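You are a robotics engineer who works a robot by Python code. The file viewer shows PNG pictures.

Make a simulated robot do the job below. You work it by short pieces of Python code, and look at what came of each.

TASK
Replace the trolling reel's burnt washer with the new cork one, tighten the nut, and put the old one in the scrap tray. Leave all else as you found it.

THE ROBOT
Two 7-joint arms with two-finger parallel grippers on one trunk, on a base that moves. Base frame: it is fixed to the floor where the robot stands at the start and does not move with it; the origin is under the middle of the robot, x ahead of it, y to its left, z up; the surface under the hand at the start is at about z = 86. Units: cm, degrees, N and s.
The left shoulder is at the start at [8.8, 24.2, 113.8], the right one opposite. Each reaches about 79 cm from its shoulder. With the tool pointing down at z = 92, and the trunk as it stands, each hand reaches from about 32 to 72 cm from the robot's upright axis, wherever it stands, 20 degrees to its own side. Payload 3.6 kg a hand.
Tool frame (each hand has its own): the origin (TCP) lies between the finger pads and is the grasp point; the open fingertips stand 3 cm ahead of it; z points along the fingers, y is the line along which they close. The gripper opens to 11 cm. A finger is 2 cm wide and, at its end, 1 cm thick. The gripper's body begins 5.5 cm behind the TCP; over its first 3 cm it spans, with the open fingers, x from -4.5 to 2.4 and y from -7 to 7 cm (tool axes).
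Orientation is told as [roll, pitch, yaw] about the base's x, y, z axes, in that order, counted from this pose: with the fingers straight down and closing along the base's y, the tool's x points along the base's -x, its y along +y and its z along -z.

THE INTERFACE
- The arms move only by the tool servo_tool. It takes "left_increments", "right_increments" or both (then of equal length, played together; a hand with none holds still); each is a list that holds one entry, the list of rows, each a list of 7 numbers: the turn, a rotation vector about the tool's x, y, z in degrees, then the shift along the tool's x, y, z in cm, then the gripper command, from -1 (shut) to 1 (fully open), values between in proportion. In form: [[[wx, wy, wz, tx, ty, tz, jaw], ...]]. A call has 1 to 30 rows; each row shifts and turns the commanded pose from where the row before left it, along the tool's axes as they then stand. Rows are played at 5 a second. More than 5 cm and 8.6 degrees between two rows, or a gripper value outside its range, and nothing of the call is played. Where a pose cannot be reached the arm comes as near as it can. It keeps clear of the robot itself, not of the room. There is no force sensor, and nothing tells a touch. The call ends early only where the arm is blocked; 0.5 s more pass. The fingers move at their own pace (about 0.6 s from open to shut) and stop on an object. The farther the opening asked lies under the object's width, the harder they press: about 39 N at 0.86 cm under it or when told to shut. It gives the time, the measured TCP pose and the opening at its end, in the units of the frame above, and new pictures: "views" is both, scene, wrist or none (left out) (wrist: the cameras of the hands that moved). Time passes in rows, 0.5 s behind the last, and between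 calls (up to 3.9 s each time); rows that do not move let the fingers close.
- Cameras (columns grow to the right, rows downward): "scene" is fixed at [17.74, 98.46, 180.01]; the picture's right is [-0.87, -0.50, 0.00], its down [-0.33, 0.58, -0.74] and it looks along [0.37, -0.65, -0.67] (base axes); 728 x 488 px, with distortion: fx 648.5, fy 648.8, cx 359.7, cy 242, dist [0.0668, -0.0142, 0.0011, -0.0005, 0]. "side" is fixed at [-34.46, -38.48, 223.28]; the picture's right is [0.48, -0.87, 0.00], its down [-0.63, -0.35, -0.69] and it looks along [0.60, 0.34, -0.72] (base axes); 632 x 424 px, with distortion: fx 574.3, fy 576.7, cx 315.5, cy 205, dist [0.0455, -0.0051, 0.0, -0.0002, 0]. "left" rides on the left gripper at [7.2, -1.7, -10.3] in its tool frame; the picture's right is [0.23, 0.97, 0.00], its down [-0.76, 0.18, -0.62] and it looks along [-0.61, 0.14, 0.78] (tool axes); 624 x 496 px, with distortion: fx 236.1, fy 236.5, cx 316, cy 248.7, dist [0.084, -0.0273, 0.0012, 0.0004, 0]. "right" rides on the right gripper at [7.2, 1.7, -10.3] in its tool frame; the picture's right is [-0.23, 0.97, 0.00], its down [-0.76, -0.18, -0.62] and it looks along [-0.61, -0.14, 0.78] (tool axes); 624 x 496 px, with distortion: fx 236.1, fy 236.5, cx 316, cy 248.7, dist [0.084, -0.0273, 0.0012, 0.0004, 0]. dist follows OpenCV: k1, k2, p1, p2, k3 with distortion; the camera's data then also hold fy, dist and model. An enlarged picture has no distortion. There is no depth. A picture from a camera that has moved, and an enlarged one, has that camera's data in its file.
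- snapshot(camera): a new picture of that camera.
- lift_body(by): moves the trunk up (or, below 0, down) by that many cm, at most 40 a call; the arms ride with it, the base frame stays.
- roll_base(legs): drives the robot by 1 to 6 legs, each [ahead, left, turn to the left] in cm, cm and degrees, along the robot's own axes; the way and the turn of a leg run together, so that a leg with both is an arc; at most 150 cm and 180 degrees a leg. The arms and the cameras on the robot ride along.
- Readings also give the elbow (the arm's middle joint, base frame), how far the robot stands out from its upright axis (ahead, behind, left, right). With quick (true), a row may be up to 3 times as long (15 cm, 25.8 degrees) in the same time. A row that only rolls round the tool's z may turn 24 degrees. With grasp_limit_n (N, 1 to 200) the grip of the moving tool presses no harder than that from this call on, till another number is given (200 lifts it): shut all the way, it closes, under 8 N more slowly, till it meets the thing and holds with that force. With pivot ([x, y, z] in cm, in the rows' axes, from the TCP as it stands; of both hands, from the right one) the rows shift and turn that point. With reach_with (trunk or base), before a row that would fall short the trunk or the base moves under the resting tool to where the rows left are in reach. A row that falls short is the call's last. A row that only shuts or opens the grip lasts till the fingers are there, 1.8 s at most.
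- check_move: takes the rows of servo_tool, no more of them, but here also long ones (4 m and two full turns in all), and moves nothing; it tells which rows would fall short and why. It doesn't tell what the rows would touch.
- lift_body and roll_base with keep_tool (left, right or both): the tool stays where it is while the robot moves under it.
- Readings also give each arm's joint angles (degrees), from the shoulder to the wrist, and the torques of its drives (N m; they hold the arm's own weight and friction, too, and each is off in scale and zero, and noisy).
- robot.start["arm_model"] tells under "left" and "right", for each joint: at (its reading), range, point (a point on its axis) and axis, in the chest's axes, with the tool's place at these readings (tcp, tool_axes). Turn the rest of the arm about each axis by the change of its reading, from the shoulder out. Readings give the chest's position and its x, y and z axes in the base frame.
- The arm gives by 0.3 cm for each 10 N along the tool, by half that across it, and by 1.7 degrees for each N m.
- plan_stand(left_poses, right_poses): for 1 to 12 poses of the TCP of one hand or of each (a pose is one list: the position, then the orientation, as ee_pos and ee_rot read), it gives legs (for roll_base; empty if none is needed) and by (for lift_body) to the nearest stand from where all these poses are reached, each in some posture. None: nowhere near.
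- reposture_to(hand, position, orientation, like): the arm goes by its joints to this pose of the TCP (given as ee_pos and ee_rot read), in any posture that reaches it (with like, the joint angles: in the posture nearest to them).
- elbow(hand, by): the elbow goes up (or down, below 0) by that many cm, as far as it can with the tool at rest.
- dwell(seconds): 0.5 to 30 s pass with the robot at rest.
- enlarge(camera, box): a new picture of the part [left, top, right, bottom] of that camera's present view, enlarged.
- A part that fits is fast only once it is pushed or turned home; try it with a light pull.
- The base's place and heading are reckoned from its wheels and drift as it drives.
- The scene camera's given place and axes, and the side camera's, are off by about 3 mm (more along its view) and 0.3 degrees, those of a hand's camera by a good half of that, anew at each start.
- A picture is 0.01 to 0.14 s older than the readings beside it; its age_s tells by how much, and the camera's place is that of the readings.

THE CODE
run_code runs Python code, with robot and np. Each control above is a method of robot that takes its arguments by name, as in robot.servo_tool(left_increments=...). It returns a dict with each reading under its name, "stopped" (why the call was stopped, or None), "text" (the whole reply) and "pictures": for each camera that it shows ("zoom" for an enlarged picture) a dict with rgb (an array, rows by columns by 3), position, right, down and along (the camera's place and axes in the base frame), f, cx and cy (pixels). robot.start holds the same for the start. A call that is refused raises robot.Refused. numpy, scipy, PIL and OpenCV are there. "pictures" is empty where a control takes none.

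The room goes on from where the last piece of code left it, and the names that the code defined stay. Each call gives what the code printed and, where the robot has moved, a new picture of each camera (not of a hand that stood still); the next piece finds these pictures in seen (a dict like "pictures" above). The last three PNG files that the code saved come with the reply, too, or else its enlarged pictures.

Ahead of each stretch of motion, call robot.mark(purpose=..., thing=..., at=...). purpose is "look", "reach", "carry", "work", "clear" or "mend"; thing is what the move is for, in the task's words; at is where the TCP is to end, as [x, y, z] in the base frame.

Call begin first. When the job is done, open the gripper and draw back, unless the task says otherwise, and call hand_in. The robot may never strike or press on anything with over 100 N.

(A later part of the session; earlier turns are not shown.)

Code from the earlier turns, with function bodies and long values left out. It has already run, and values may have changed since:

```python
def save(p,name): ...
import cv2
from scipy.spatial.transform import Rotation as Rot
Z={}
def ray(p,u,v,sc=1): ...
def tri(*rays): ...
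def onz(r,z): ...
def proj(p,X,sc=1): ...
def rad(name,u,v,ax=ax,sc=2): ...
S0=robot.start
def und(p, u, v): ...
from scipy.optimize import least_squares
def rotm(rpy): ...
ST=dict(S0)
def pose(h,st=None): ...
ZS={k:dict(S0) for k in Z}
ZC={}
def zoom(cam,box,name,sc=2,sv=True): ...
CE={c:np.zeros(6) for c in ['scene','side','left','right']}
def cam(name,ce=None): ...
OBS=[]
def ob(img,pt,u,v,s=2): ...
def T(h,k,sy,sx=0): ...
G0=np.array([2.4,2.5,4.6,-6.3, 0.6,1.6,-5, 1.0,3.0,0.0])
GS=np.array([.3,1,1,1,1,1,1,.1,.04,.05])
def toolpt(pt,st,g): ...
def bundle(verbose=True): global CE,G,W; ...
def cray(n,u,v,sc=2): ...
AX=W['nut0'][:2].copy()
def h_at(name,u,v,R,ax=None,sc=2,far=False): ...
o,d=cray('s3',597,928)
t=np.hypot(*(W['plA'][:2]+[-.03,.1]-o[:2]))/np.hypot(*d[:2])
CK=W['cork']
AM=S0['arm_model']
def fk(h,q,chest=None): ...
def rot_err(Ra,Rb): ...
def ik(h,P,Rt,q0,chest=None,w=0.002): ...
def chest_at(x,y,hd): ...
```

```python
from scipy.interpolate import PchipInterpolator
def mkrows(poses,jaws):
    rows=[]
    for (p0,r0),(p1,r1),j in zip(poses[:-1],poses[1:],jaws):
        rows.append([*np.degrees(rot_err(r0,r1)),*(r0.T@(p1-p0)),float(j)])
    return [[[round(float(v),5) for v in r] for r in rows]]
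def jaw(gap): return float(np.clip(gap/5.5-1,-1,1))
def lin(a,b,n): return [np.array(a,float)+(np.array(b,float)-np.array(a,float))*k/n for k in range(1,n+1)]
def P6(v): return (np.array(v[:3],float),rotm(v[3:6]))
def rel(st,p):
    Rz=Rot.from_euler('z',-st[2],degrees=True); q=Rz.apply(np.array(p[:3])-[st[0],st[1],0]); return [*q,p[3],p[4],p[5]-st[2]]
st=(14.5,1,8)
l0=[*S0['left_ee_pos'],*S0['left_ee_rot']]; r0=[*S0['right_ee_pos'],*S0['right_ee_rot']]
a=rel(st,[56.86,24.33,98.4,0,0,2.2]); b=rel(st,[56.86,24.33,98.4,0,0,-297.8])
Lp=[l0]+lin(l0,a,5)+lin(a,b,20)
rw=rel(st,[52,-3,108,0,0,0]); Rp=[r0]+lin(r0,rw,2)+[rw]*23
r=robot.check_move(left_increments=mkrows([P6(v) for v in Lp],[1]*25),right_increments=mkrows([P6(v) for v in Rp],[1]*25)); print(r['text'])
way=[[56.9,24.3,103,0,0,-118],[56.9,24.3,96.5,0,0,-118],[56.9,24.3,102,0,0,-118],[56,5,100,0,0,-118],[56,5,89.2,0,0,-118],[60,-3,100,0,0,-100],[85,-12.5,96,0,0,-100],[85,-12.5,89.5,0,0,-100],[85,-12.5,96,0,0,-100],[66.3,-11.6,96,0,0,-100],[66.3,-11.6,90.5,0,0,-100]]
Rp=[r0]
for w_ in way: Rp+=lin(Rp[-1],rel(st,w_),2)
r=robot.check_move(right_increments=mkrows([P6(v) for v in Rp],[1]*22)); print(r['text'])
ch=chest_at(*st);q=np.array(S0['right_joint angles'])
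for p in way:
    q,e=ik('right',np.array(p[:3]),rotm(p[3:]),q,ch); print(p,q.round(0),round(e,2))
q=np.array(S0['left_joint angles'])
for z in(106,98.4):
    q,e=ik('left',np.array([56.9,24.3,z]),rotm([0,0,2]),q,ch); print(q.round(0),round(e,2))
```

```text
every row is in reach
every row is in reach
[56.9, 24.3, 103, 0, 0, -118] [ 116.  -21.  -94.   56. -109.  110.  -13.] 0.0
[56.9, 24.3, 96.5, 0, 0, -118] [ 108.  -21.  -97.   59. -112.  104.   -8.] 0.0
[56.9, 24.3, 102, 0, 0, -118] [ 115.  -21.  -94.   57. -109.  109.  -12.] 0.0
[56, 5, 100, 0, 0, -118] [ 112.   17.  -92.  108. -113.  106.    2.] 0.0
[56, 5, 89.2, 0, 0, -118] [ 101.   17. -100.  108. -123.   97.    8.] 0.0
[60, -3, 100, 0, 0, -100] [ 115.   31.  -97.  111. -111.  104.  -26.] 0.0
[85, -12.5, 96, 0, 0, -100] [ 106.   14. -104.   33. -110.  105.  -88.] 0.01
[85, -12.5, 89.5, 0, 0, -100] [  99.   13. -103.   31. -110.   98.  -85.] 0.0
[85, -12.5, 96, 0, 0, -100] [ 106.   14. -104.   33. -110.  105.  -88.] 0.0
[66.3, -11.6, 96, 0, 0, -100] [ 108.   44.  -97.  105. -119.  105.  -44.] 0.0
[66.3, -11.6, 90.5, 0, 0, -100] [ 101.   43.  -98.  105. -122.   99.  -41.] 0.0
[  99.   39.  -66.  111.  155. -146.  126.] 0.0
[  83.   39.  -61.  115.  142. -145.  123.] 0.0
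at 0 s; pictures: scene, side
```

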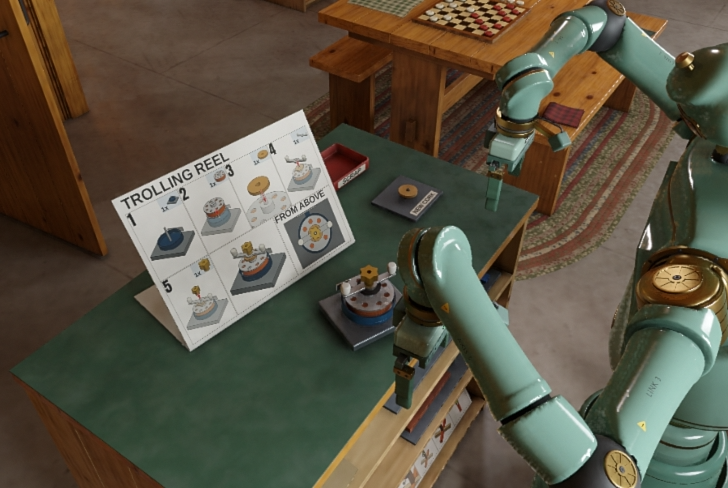

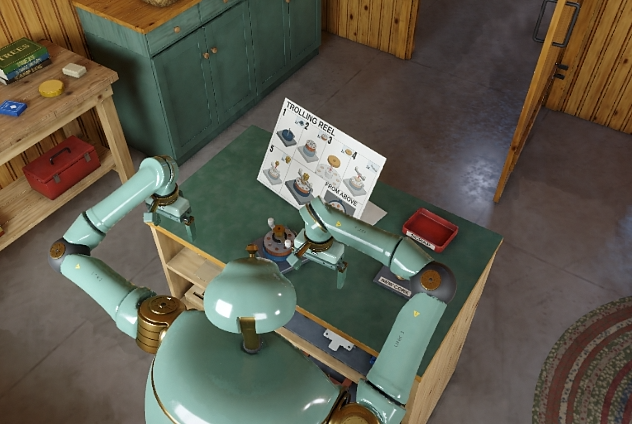

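```python
KEYS=['left_ee_pos','left_ee_rot','left_finger_gap','left_joint angles','left_joint torques','right_ee_pos','right_ee_rot','right_finger_gap','right_joint angles','right_joint torques','chest position','chest axes','robot x, y, heading']
def upd(r,show=('left','right')):
    global ST
    ST={k:v for k,v in r.items() if k not in('pictures',)}
    print('t',r.get('clock'),'stopped',r['stopped'])
    for h in show: print(h,r[h+'_ee_pos'],r[h+'_ee_rot'],'gap',r[h+'_finger_gap'],'q',r[h+'_joint angles'],'tau',r[h+'_joint torques'])
    return r
robot.mark(purpose='reach',thing='nut of the trolling reel',at=[56.9,24.3,98.4])
r=upd(robot.roll_base(legs=[[14.5,0,9]])); print(r['text'])
```

```text
t 2.4 stopped None
left [43.91, 51.16, 107.72] [0.0, 0.0, 8.9] gap 11.01 q [78.2, 87.1, -41.0, 114.8, 163.9, -151.7, 92.8] tau [6.29, 4.43, 6.64, -0.65, -0.1, 0.08, -0.04]
right [54.41, 9.81, 110.26] [0.0, 0.0, 8.8] gap 10.98 q [129.7, 8.8, -93.3, 95.7, -96.0, 107.5, -128.5] tau [11.61, 2.56, 8.45, -2.97, -0.14, -0.14, -0.04]
clock: 2.4
left_ee_pos: [43.91, 51.16, 107.72]
left_ee_rot: [0.0, 0.0, 8.9]
left_finger_gap: 11.01
left_joint angles: [78.2, 87.1, -41.0, 114.8, 163.9, -151.7, 92.8]
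left_joint torques: [6.29, 4.43, 6.64, -0.65, -0.1, 0.08, -0.04]
left_elbow: [18.31, 57.78, 114.4]
right_ee_pos: [54.41, 9.81, 110.26]
right_ee_rot: [0.0, 0.0, 8.8]
right_finger_gap: 10.98
right_joint angles: [129.7, 8.8, -93.3, 95.7, -96.0, 107.5, -128.5]
right_joint torques: [11.61, 2.56, 8.45, -2.97, -0.14, -0.14, -0.04]
right_elbow: [54.15, -19.19, 128.99]
trunk travel left (down, up): [-25.5, 50.8]
robot x, y, heading: [14.44, 1.1, 8.6]
stands out: [47.0, 30.7, 61.7, 31.4]
chest position: [21.17, 2.09, 114.25]
chest axes: [[0.9701, 0.1495, -0.191], [-0.1523, 0.9883, -0.0002], [0.1887, 0.0293, 0.9816]]
at 2 s; pictures: scene, right, left, side
```

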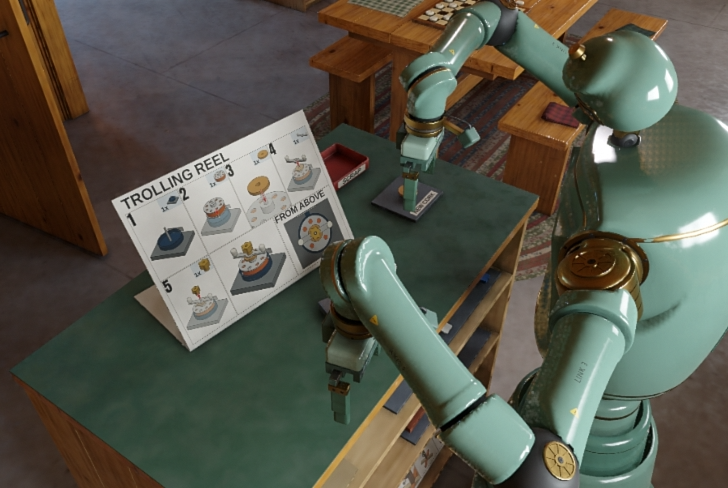

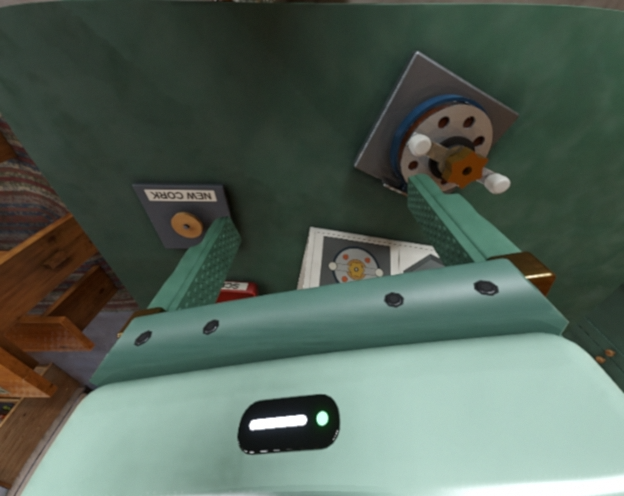

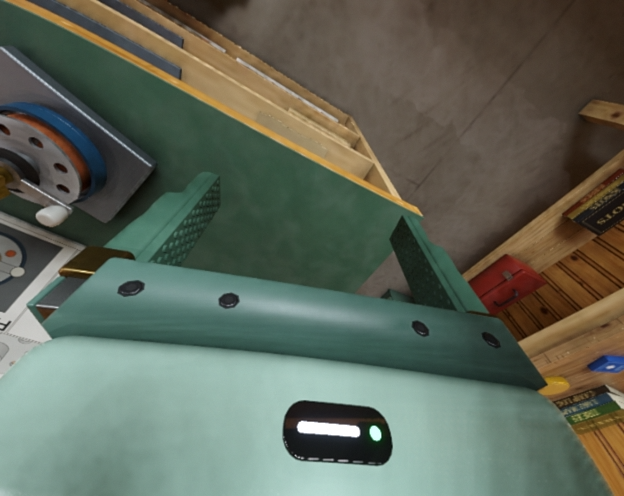

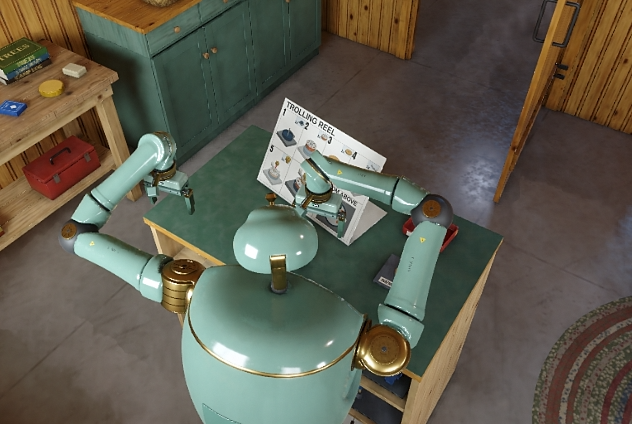

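```python
zoom('right',[350,45,530,205],'r3')
zoom('right',[128,170,238,255],'r4')
zoom('left',[0,90,170,240],'l3')
```

```text
at 2 s; pictures: r3.png, r4.png, l3.png
```

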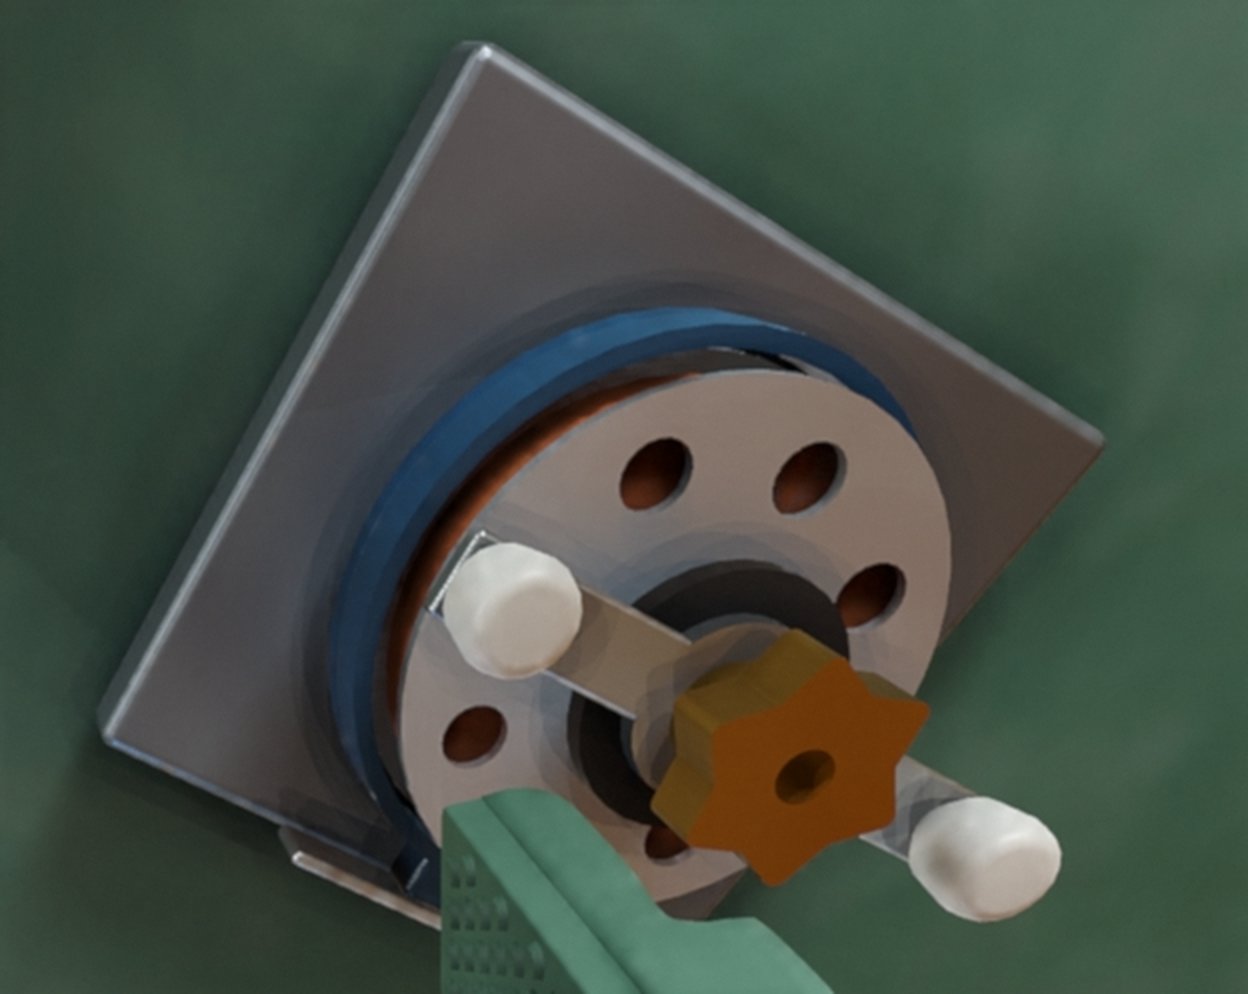

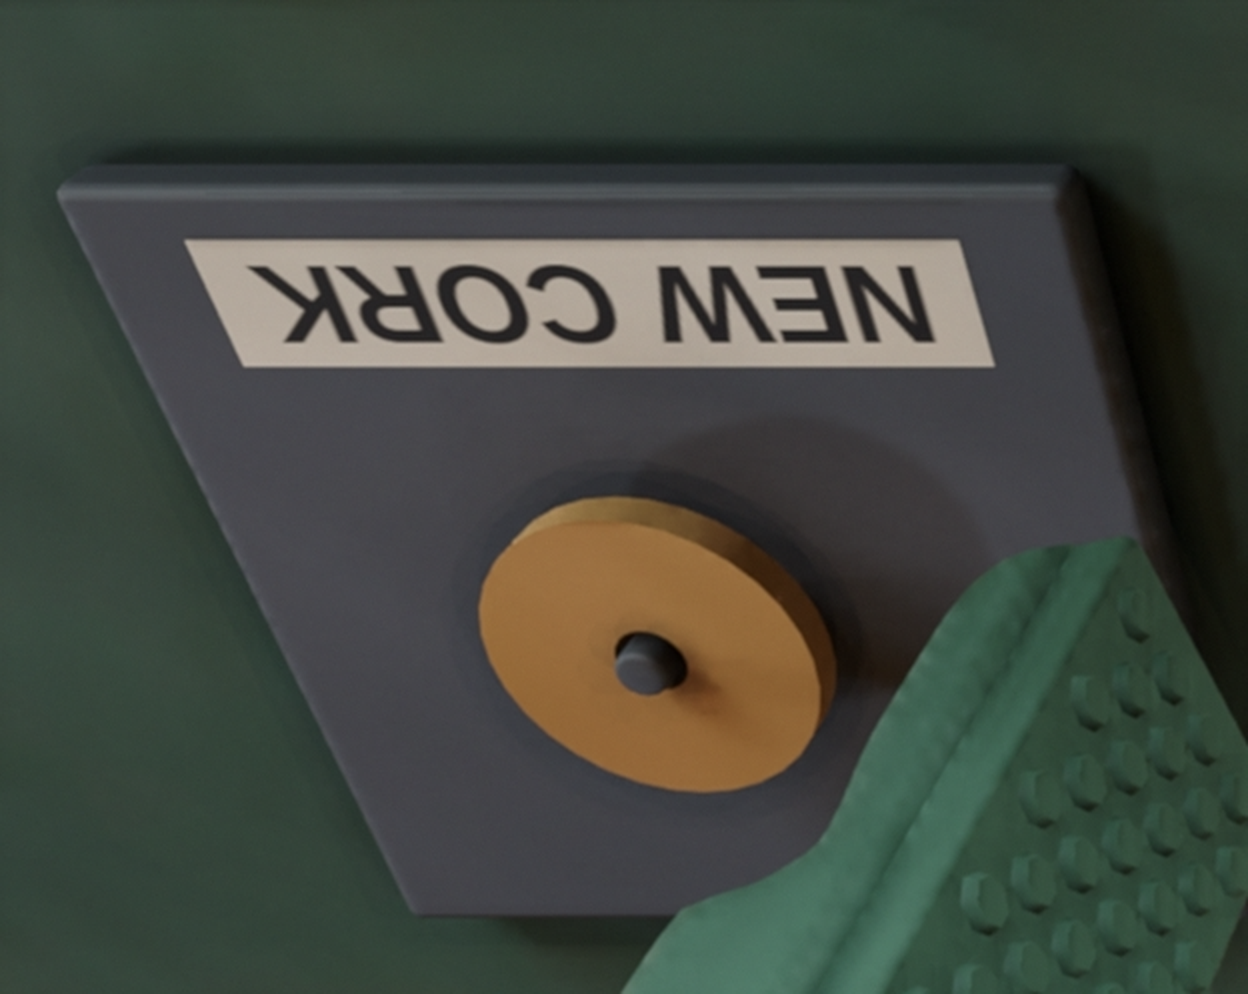

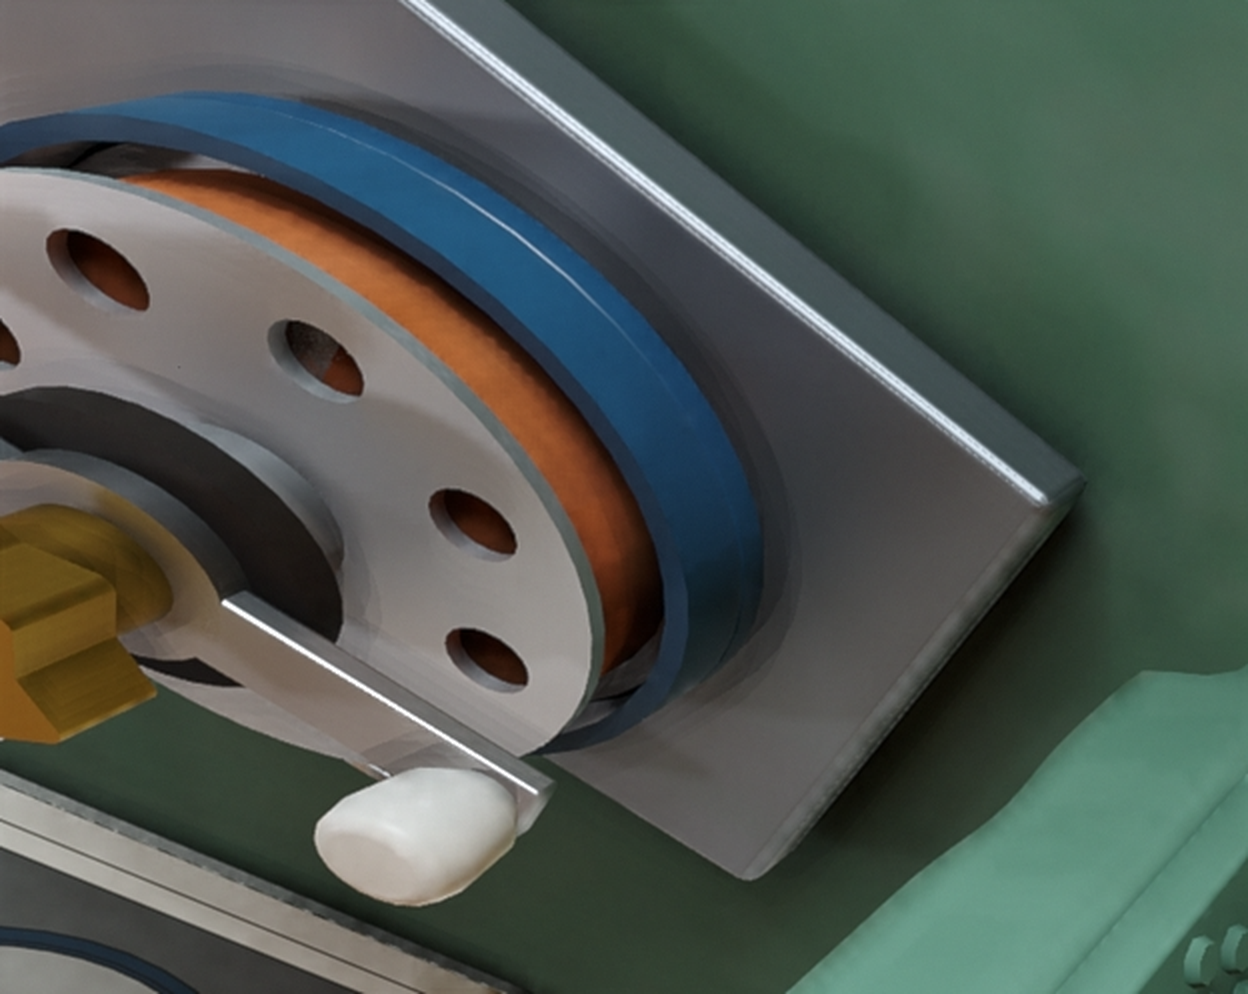

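```python
zoom('scene',[385,150,455,220],'sf3')
zoom('scene',[310,355,380,428],'sf4')
zoom('side',[135,165,215,230],'df3')
```

```text
at 2 s; pictures: sf3.png, sf4.png, df3.png
```

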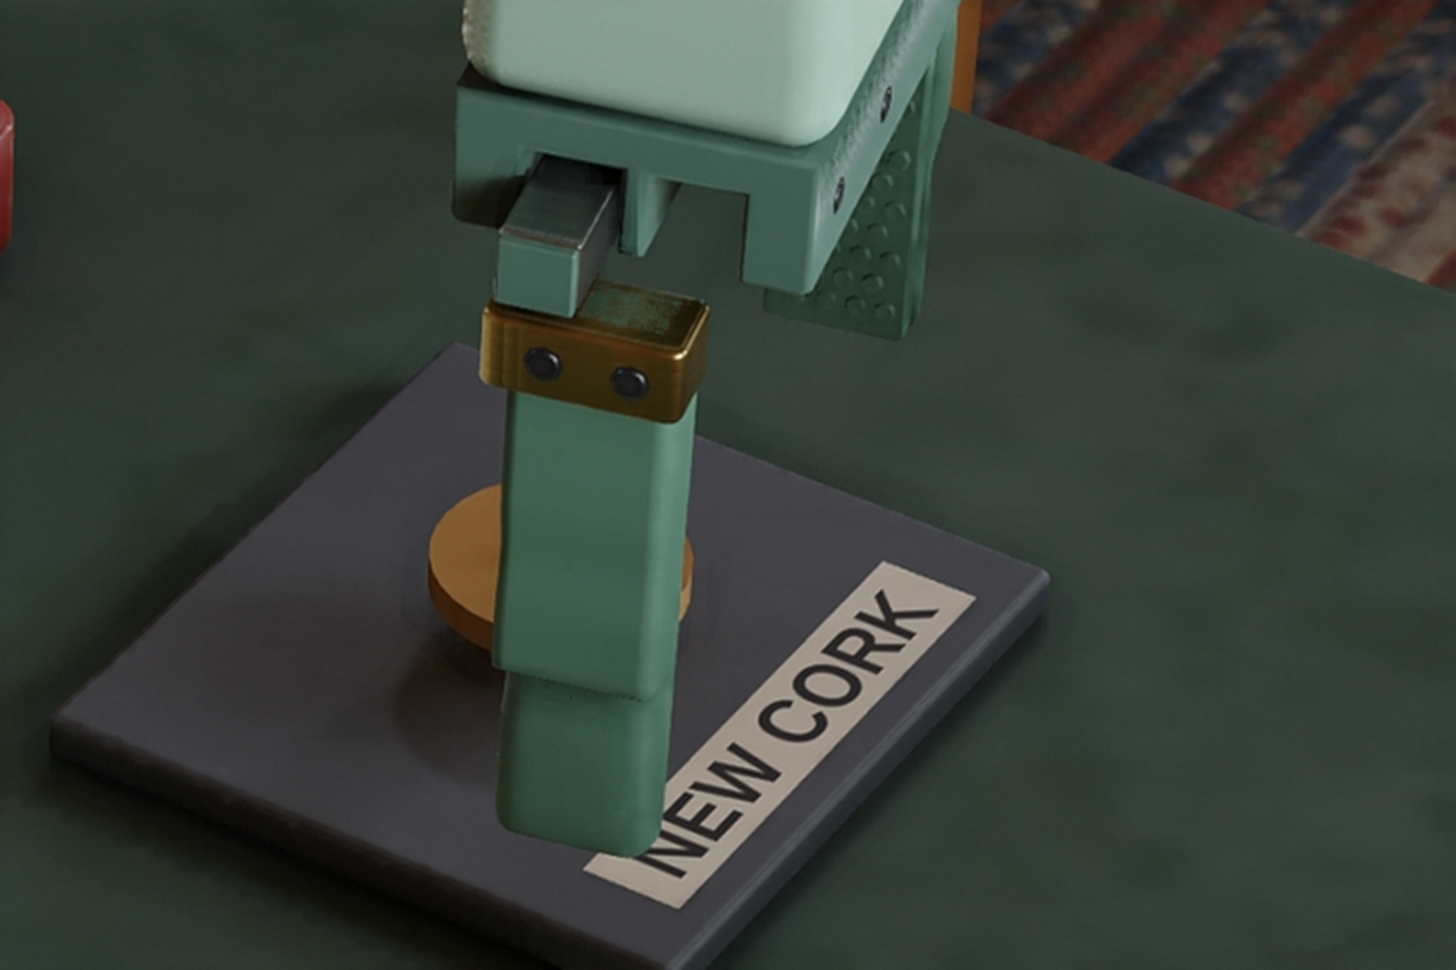

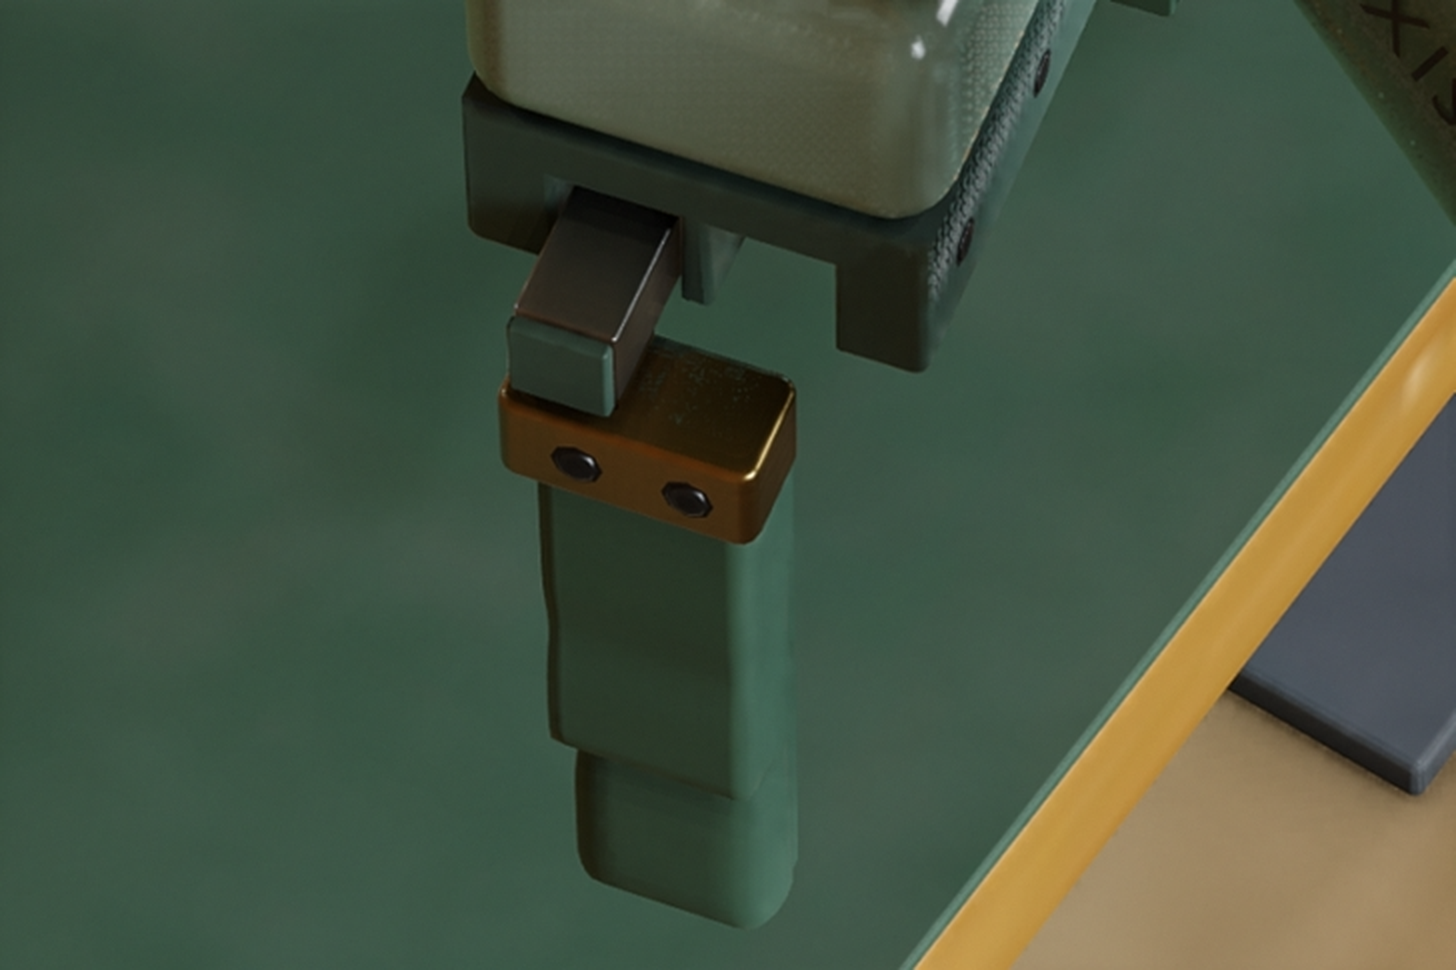

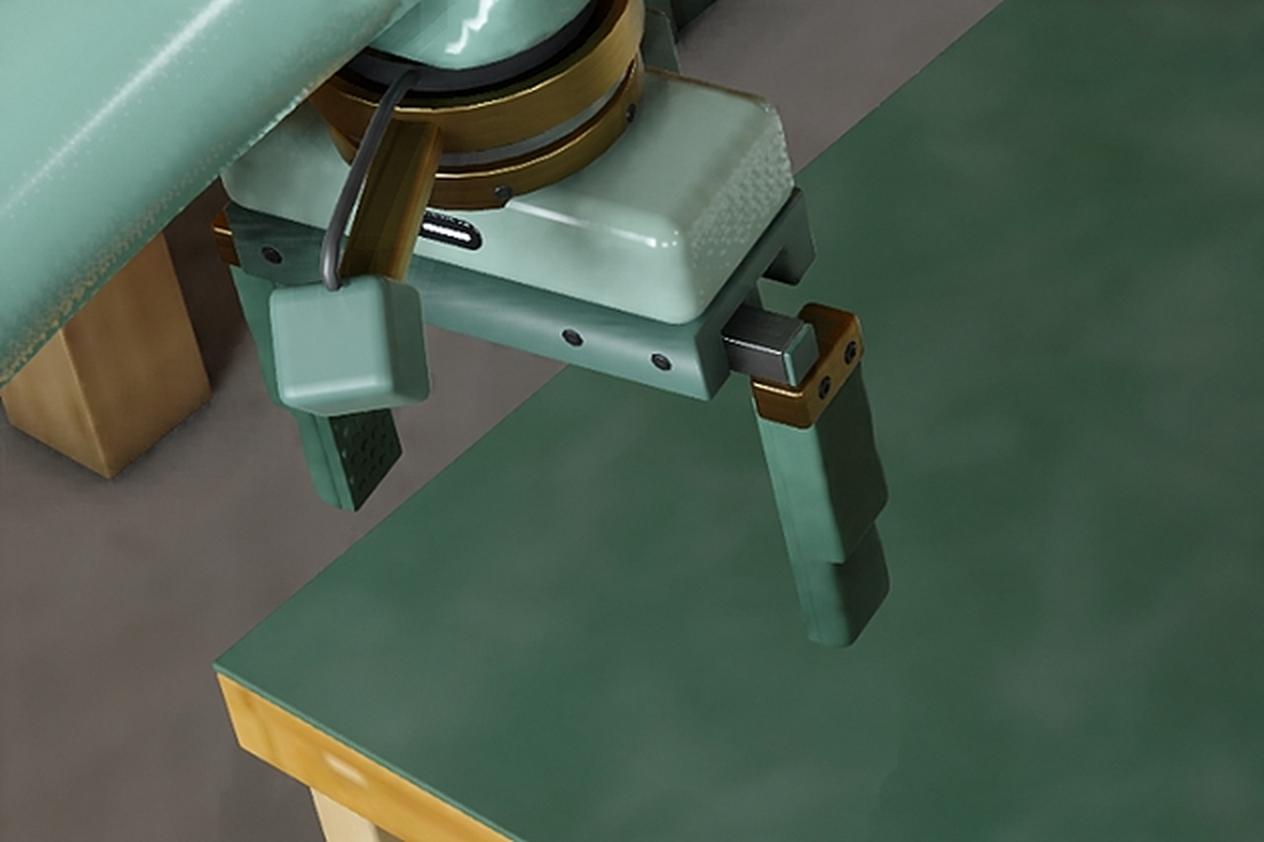

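```python
OBS[:]=[o for o in OBS if o[3] not in('tabL',)]
ob('df3','tabL',214,664,2);ob('lfb','tabL',655,296)
ob('s1','h1',869,775);ob('d1','h1',458,587);ob('r1','h1',635,393);ob('r3','h1',810,478);ob('l3','h1',316,361)
ob('s1','h2',996,640);ob('d1','h2',575,652);ob('r1','h2',494,408);ob('r3','h2',656,474);ob('l3','h2',98,269)
ob('d1','h3',440,476);ob('l3','h3',473,524)
ob('s1','h4',456,706);ob('l3','h4',487,660)
ob('d1','h7',791,426);ob('r3','h7',473,735)
ob('r3','nut0',805,776);ob('r3','barR',482,533,4);ob('r3','hubR',692,643,3);ob('l3','barL',536,794,5)
ob('r3','plB',485,52,3);ob('r3','plA',1101,440,4);ob('l3','plA',1043,503,5)
ob('r4','N1',960,240);ob('r4','N2',995,367);ob('r4','K1',184,240);ob('r4','K2',244,367);ob('r4','cork',651,661,3)
ob('sf3',T('right','fs',1,-1),544,363);ob('sf3',T('right','fs',1,1),630,382);ob('sf3',T('right','b2',1),838,195);ob('sf3',T('right','b1',1),885,103)
ob('sf4',T('left','fs',1,-1),576,464);ob('sf4',T('left','fs',1,1),687,499);ob('sf4',T('left','b2',1),965,241);ob('sf4',T('left','b1',1),1042,73)
ob('df3',T('left','b2',-1),661,361);ob('df3',T('left','b1',-1),572,337);ob('df3',T('left','b2',1),271,255);ob('df3',T('left','fs',-1,1),824,387);ob('df3',T('left','fs',-1,-1),851,351)
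ob('df3',T('left','tip',1,1),357,511,3);ob('df3',T('left','tip',1,-1),403,453,3)
HE={}; ODO=np.zeros(3)
def hcorr(h,st,he,odo):
    # returns (R,t): true = R@x+t for things riding on hand h in state st
    p,_=pose(h,st); e=he.get((h,st['clock']),np.zeros(6))
    Rc=Rot.from_rotvec(np.radians(e[3:])).as_matrix(); t=p+e[:3]-Rc@p
    if st['clock']==0:
        Rz=Rot.from_euler('z',odo[2],degrees=True).as_matrix(); c=np.array([55,10,0.])
        t=Rz@(t-c)+c+[odo[0],odo[1],0]; Rc=Rz@Rc
    return Rc,t
def cam(name,ce=None,he=None,odo=None):
    p=Z[name]; e=(ce or CE)[ZC[name]]
    Rm=np.array([p['right'],p['down'],p['along']],float).T
    U,_,Vt=np.linalg.svd(Rm); Rm=U@Vt
    pos=np.array(p['position'])+Rm@e[:3]
    R2=Rm@Rot.from_rotvec(np.radians(e[3:])).as_matrix()
    if ZC[name] in('left','right'):
        Rc,t=hcorr(ZC[name],ZS[name],HE if he is None else he,ODO if odo is None else odo); pos=Rc@pos+t; R2=Rc@R2
    return dict(position=pos,right=R2[:,0],down=R2[:,1],along=R2[:,2],f=p['f'],cx=p['cx'],cy=p['cy'])
def bundle(verbose=True,show=None):
    global CE,G,W,HE,ODO
    names=sorted({o[3] for o in OBS if isinstance(o[3],str)})
    w0=[W[n] if n in W else tri(*[cray(o[0],o[1],o[2],2) for o in OBS if o[3]==n])[0] for n in names]
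    cs=list(CE)
    hs=sorted({(ZC[o[0]],ZS[o[0]]['clock']) for o in OBS if ZC[o[0]] in('left','right')}|{(o[3][0],ZS[o[0]]['clock']) for o in OBS if not isinstance(o[3],str)})
    k0=37+6*len(hs)
    def unpack(x):
        return {c:x[6*i:6*i+6] for i,c in enumerate(cs)},x[24:34],x[34:37],{h:x[37+6*i:43+6*i] for i,h in enumerate(hs)},{n:x[k0+3*i:k0+3+3*i] for i,n in enumerate(names)}
    def res(x,det=False):
        ce,g,odo,he,w=unpack(x); out=[]; cams={}; hp={}
        for img,u,v,pt,s in OBS:
            if img not in cams: cams[img]=cam(img,ce,he,odo)
            if isinstance(pt,str): X=w[pt]; extra=0.015
            else:
                key=(pt[0],ZS[img]['clock'])
                if key not in hp:
                    p,Rm=pose(pt[0],ZS[img]); Rc,t=hcorr(pt[0],ZS[img],he,odo); hp[key]=(Rc@p+t,Rc@Rm)
                p,Rm=hp[key]; X=p+Rm@toolpt(pt,ZS[img],g); extra=0.01
            c=cams[img]; a,b=proj(c,X,2); dist=(X-c['position'])@c['along']; k=2*c['f']/dist
            ss=np.hypot(s,extra*k)
            out+=[(a-u)/ss,(b-v)/ss]
            if det and np.hypot(*out[-2:])>2: print(img,pt,round(a-u,1),round(b-v,1),'cm',round(np.hypot(a-u,b-v)/k,3))
        for c in cs:
            f=1 if c in('scene','side') else .6
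            out+=list(ce[c]/(f*np.array([.3,.3,.5,.3,.3,.3])))
        out+=list((g-G0)/GS); out+=list(odo/.5)
        for h in hs: out+=list(he[h]/np.array([.03,.03,.03,.08,.08,.08]))
        return np.array(out)
    x0=np.concatenate([np.ravel([CE[c] for c in cs]),G,ODO,np.ravel([HE.get(h,np.zeros(6)) for h in hs]),np.ravel(w0)])
    r=least_squares(res,x0,loss='soft_l1',max_nfev=15); CE,G,ODO,HE,W=unpack(r.x)
    sd=np.sqrt(np.diag(np.linalg.inv(r.jac.T@r.jac))); ws=unpack(sd)[-1]
    if verbose:
        res(r.x,True); print('cost',r.cost,len(r.fun))
        for c in cs: print(c,CE[c].round(2))
        print(G.round(2),'odo',ODO.round(2))
        for n in (show or names): print(n,W[n].round(2),ws[n].round(2))
W.pop('tabL')
bundle()
```

```text
d1 h7 54.3 2.0 cm 0.913
r3 h7 14.5 0.3 cm 0.202
cost 56.79584058388729 291
scene [ 0.17  0.17 -0.01 -0.02  0.52 -0.05]
side [ 0.04  0.11 -0.42 -0.19  0.03  0.12]
left [ 0.16 -0.23 -0.11  0.21  0.1   0.01]
right [-0.1  -0.17 -0.1  -0.06 -0.14  0.06]
[ 2.3   2.52  4.6  -6.42  0.55  1.66 -4.89  0.96  3.    0.08] odo [-0.07 -0.17 -0.15]
K1 [ 60.48 -16.42  86.78] [0.08 0.09 0.11]
K2 [ 62.28 -16.56  86.8 ] [0.09 0.11 0.13]
N1 [61.24 -6.4  86.82] [0.07 0.07 0.11]
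N2 [63.05 -6.55 86.81] [0.08 0.07 0.1 ]
barL [58.83 29.36 94.49] [0.06 0.05 0.09]
barR [53.58 19.62 94.55] [0.06 0.05 0.08]
cork [ 66.16 -11.83  88.57] [0.09 0.09 0.12]
h1 [53.79 25.79 92.2 ] [0.05 0.04 0.07]
h2 [53.51 23.2  92.2 ] [0.05 0.04 0.07]
h3 [55.81 27.43 92.19] [0.05 0.05 0.08]
h4 [58.39 27.19 92.23] [0.11 0.14 0.18]
h7 [55.   18.39 99.42] [0.38 0.84 0.88]
hubR [55.56 23.32 94.52] [0.05 0.05 0.08]
nut0 [56.81 24.18 97.37] [0.04 0.04 0.07]
plA [54.65 33.61 87.74] [0.07 0.06 0.1 ]
plB [47.74 20.75 87.79] [0.06 0.06 0.11]
tabL [49.25 72.29 84.58] [1.11 1.51 1.84]
tabR [ 39.59 -27.67  86.48] [0.1  0.34 0.3 ]
at 2 s; pictures: none, as the robot has not moved
```

```python
OBS[:]=[o for o in OBS if o[3] not in('h7',)]
bundle(show=['nut0','cork'])
CMD={h:np.array([*ST[h+'_ee_pos'],*ST[h+'_ee_rot'],11.0]) for h in('left','right')}
def ease(n,a=0.3):
    t=(np.arange(n)+0.5)/n; v=np.minimum(1,np.minimum(t,1-t)/a+0.15); s=np.cumsum(v); return s/s[-1]
def path(h,ways,n,a=0.3,wrot=0.15):
    pts=np.array([CMD[h]]+[np.array(w,float) for w in ways])
    d=np.linalg.norm(np.diff(pts[:,:3],axis=0),axis=1)+wrot*np.linalg.norm(np.diff(pts[:,3:6],axis=0),axis=1)+1e-3
    s=np.concatenate([[0],np.cumsum(d)])/d.sum()
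    return list(PchipInterpolator(s,pts)(ease(n,a)))
def rows_for(h,seq):
    return mkrows([P6(v) for v in [CMD[h]]+list(seq)],[jaw(v[6]) for v in seq])
def play(left=None,right=None,check=False,views=None,**kw):
    seqs={h:list(s) for h,s in (('left',left),('right',right)) if s is not None}
    n=max(len(s) for s in seqs.values())
    for h in seqs: seqs[h]+= [seqs[h][-1]]*(n-len(seqs[h]))
    args={h+'_increments':rows_for(h,s) for h,s in seqs.items()}
    for k,v in args.items():
        a=np.array(v[0]); print(k,n,'rows; max turn',np.linalg.norm(a[:,:3],axis=1).max().round(1),'max shift',np.linalg.norm(a[:,3:6],axis=1).max().round(2))
    c=robot.check_move(**args)['text']
    if check or 'every row is in reach' not in c: print(c); return None
    if views: kw['views']=views
    r=robot.servo_tool(**args,**kw)
    for h in seqs: CMD[h]=np.array(seqs[h][-1],float)
    upd(r,tuple(seqs))
    for h in seqs:
        p,Rm=pose(h); print('  err',h,(p-CMD[h][:3]).round(2),np.degrees(Rot.from_matrix(Rm@rotm(CMD[h][3:6]).T).as_rotvec()).round(1))
    if r['stopped']: print(r['text'])
    return r
AX=W['nut0'][:2].copy()
Lp=path('left',[[*AX,102.6,0,0,-237.8,4.8]],18,a=0.25)
Rp=path('right',[[50.5,3,110.2,0,0,8.8,4.6]],7)
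robot.mark(purpose='reach',thing='nut of the trolling reel',at=[*AX,98.4])
try:
    r=play(Lp,Rp)
except robot.Refused as e: print('refused',e)
```

```text
cost 26.611092867356618 287
scene [ 0.16  0.17 -0.01 -0.02  0.53 -0.05]
side [-0.03  0.07 -0.41 -0.2   0.05  0.12]
left [ 0.15 -0.23 -0.12  0.23  0.13  0.01]
right [-0.1  -0.17 -0.1  -0.05 -0.15  0.05]
[ 2.31  2.52  4.6  -6.43  0.55  1.66 -4.89  0.96  2.99  0.09] odo [-0.08 -0.15 -0.15]
nut0 [56.81 24.18 97.37] [0.04 0.04 0.07]
cork [ 66.16 -11.83  88.58] [0.09 0.09 0.12]
left_increments 18 rows; max turn 16.7 max shift 2.06
right_increments 18 rows; max turn 0.0 max shift 1.43
refused row 3 steps farther than a row can; nothing moved
at 2 s; pictures: scene, side
```

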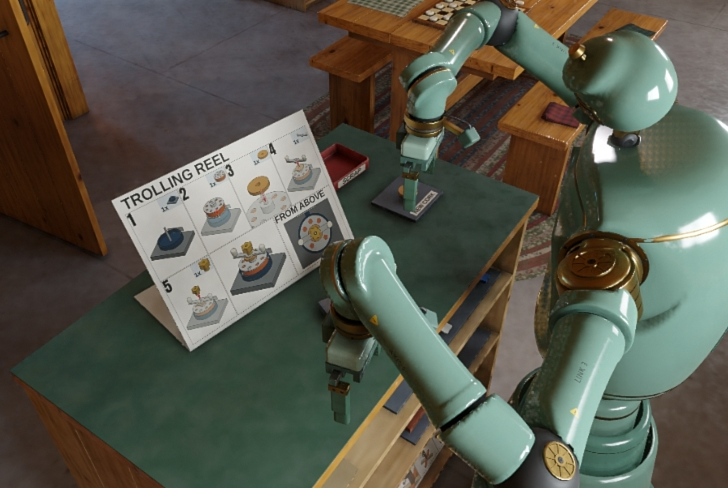

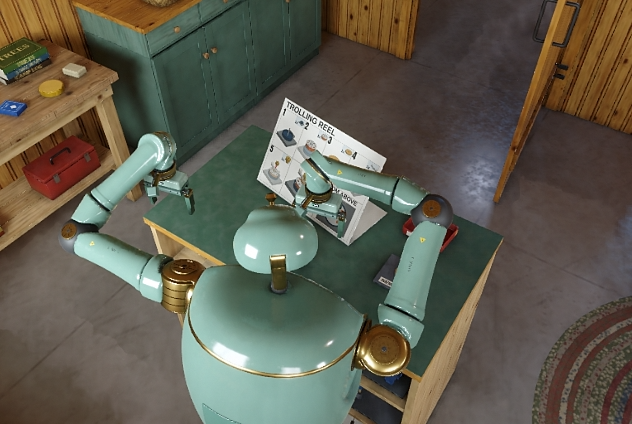

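```python
Lp=path('left',[[*AX,102.6,0,0,-237.8,4.8]],30,a=0.25)
ys=np.linspace(CMD['left'][5],-237.8,31)[1:]
for v,y in zip(Lp,ys): v[5]=y
r=play(Lp,Rp)
def zoomat(camn,X,half,name,asp=1.0):
    p=robot.snapshot(camera=camn)['pictures'][camn]
    e=CE[camn]; Rm=np.array([p['right'],p['down'],p['along']],float).T
    pos=np.array(p['position'])+Rm@e[:3]; R2=Rm@Rot.from_rotvec(np.radians(e[3:])).as_matrix()
    K=np.array([[p['f'],0,p['cx']],[0,p['fy'],p['cy']],[0,0,1]])
    u,v=cv2.projectPoints(np.array([R2.T@(np.array(X,float)-pos)]),np.zeros(3),np.zeros(3),K,np.array(p['dist'],float))[0][0,0]
    H,Wd=p['rgb'].shape[:2]; hv=half*H/Wd
    u=np.clip(u,half,Wd-half); v=np.clip(v,hv,H-hv)
    return zoom(camn,[u-half,v-hv,u+half,v+hv],name)
zoomat('left',[*AX,95.5],85,'l4'); zoomat('right',[*AX,97],70,'r5')
print(proj(cam('l4'),W['nut0'],2))
```

```text
left_increments 30 rows; max turn 8.2 max shift 1.23
right_increments 30 rows; max turn 0.0 max shift 1.43
t 9.6 stopped None
left [56.8, 24.08, 102.57] [0.4, -0.2, 122.3] gap 4.81 q [96.8, 39.0, -70.1, 112.1, 145.4, -136.8, -121.6] tau [14.26, -0.03, 7.05, 0.15, 0.04, -0.02, 0.03]
right [50.6, 3.24, 110.16] [0.1, 0.0, 8.8] gap 4.62 q [130.5, 20.7, -89.9, 114.2, -94.6, 107.0, -121.0] tau [10.55, 0.71, 7.52, -3.36, -0.04, -0.13, -0.05]
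  err left [-0.01 -0.1  -0.03] [-0.   0.4  0.1]
  err right [ 0.1   0.24 -0.04] [ 0.1  0.  -0. ]
(np.float64(628.3702813268533), np.float64(573.0904124496567))
at 10 s; pictures: scene, right, left, side, l4.png, r5.png
```

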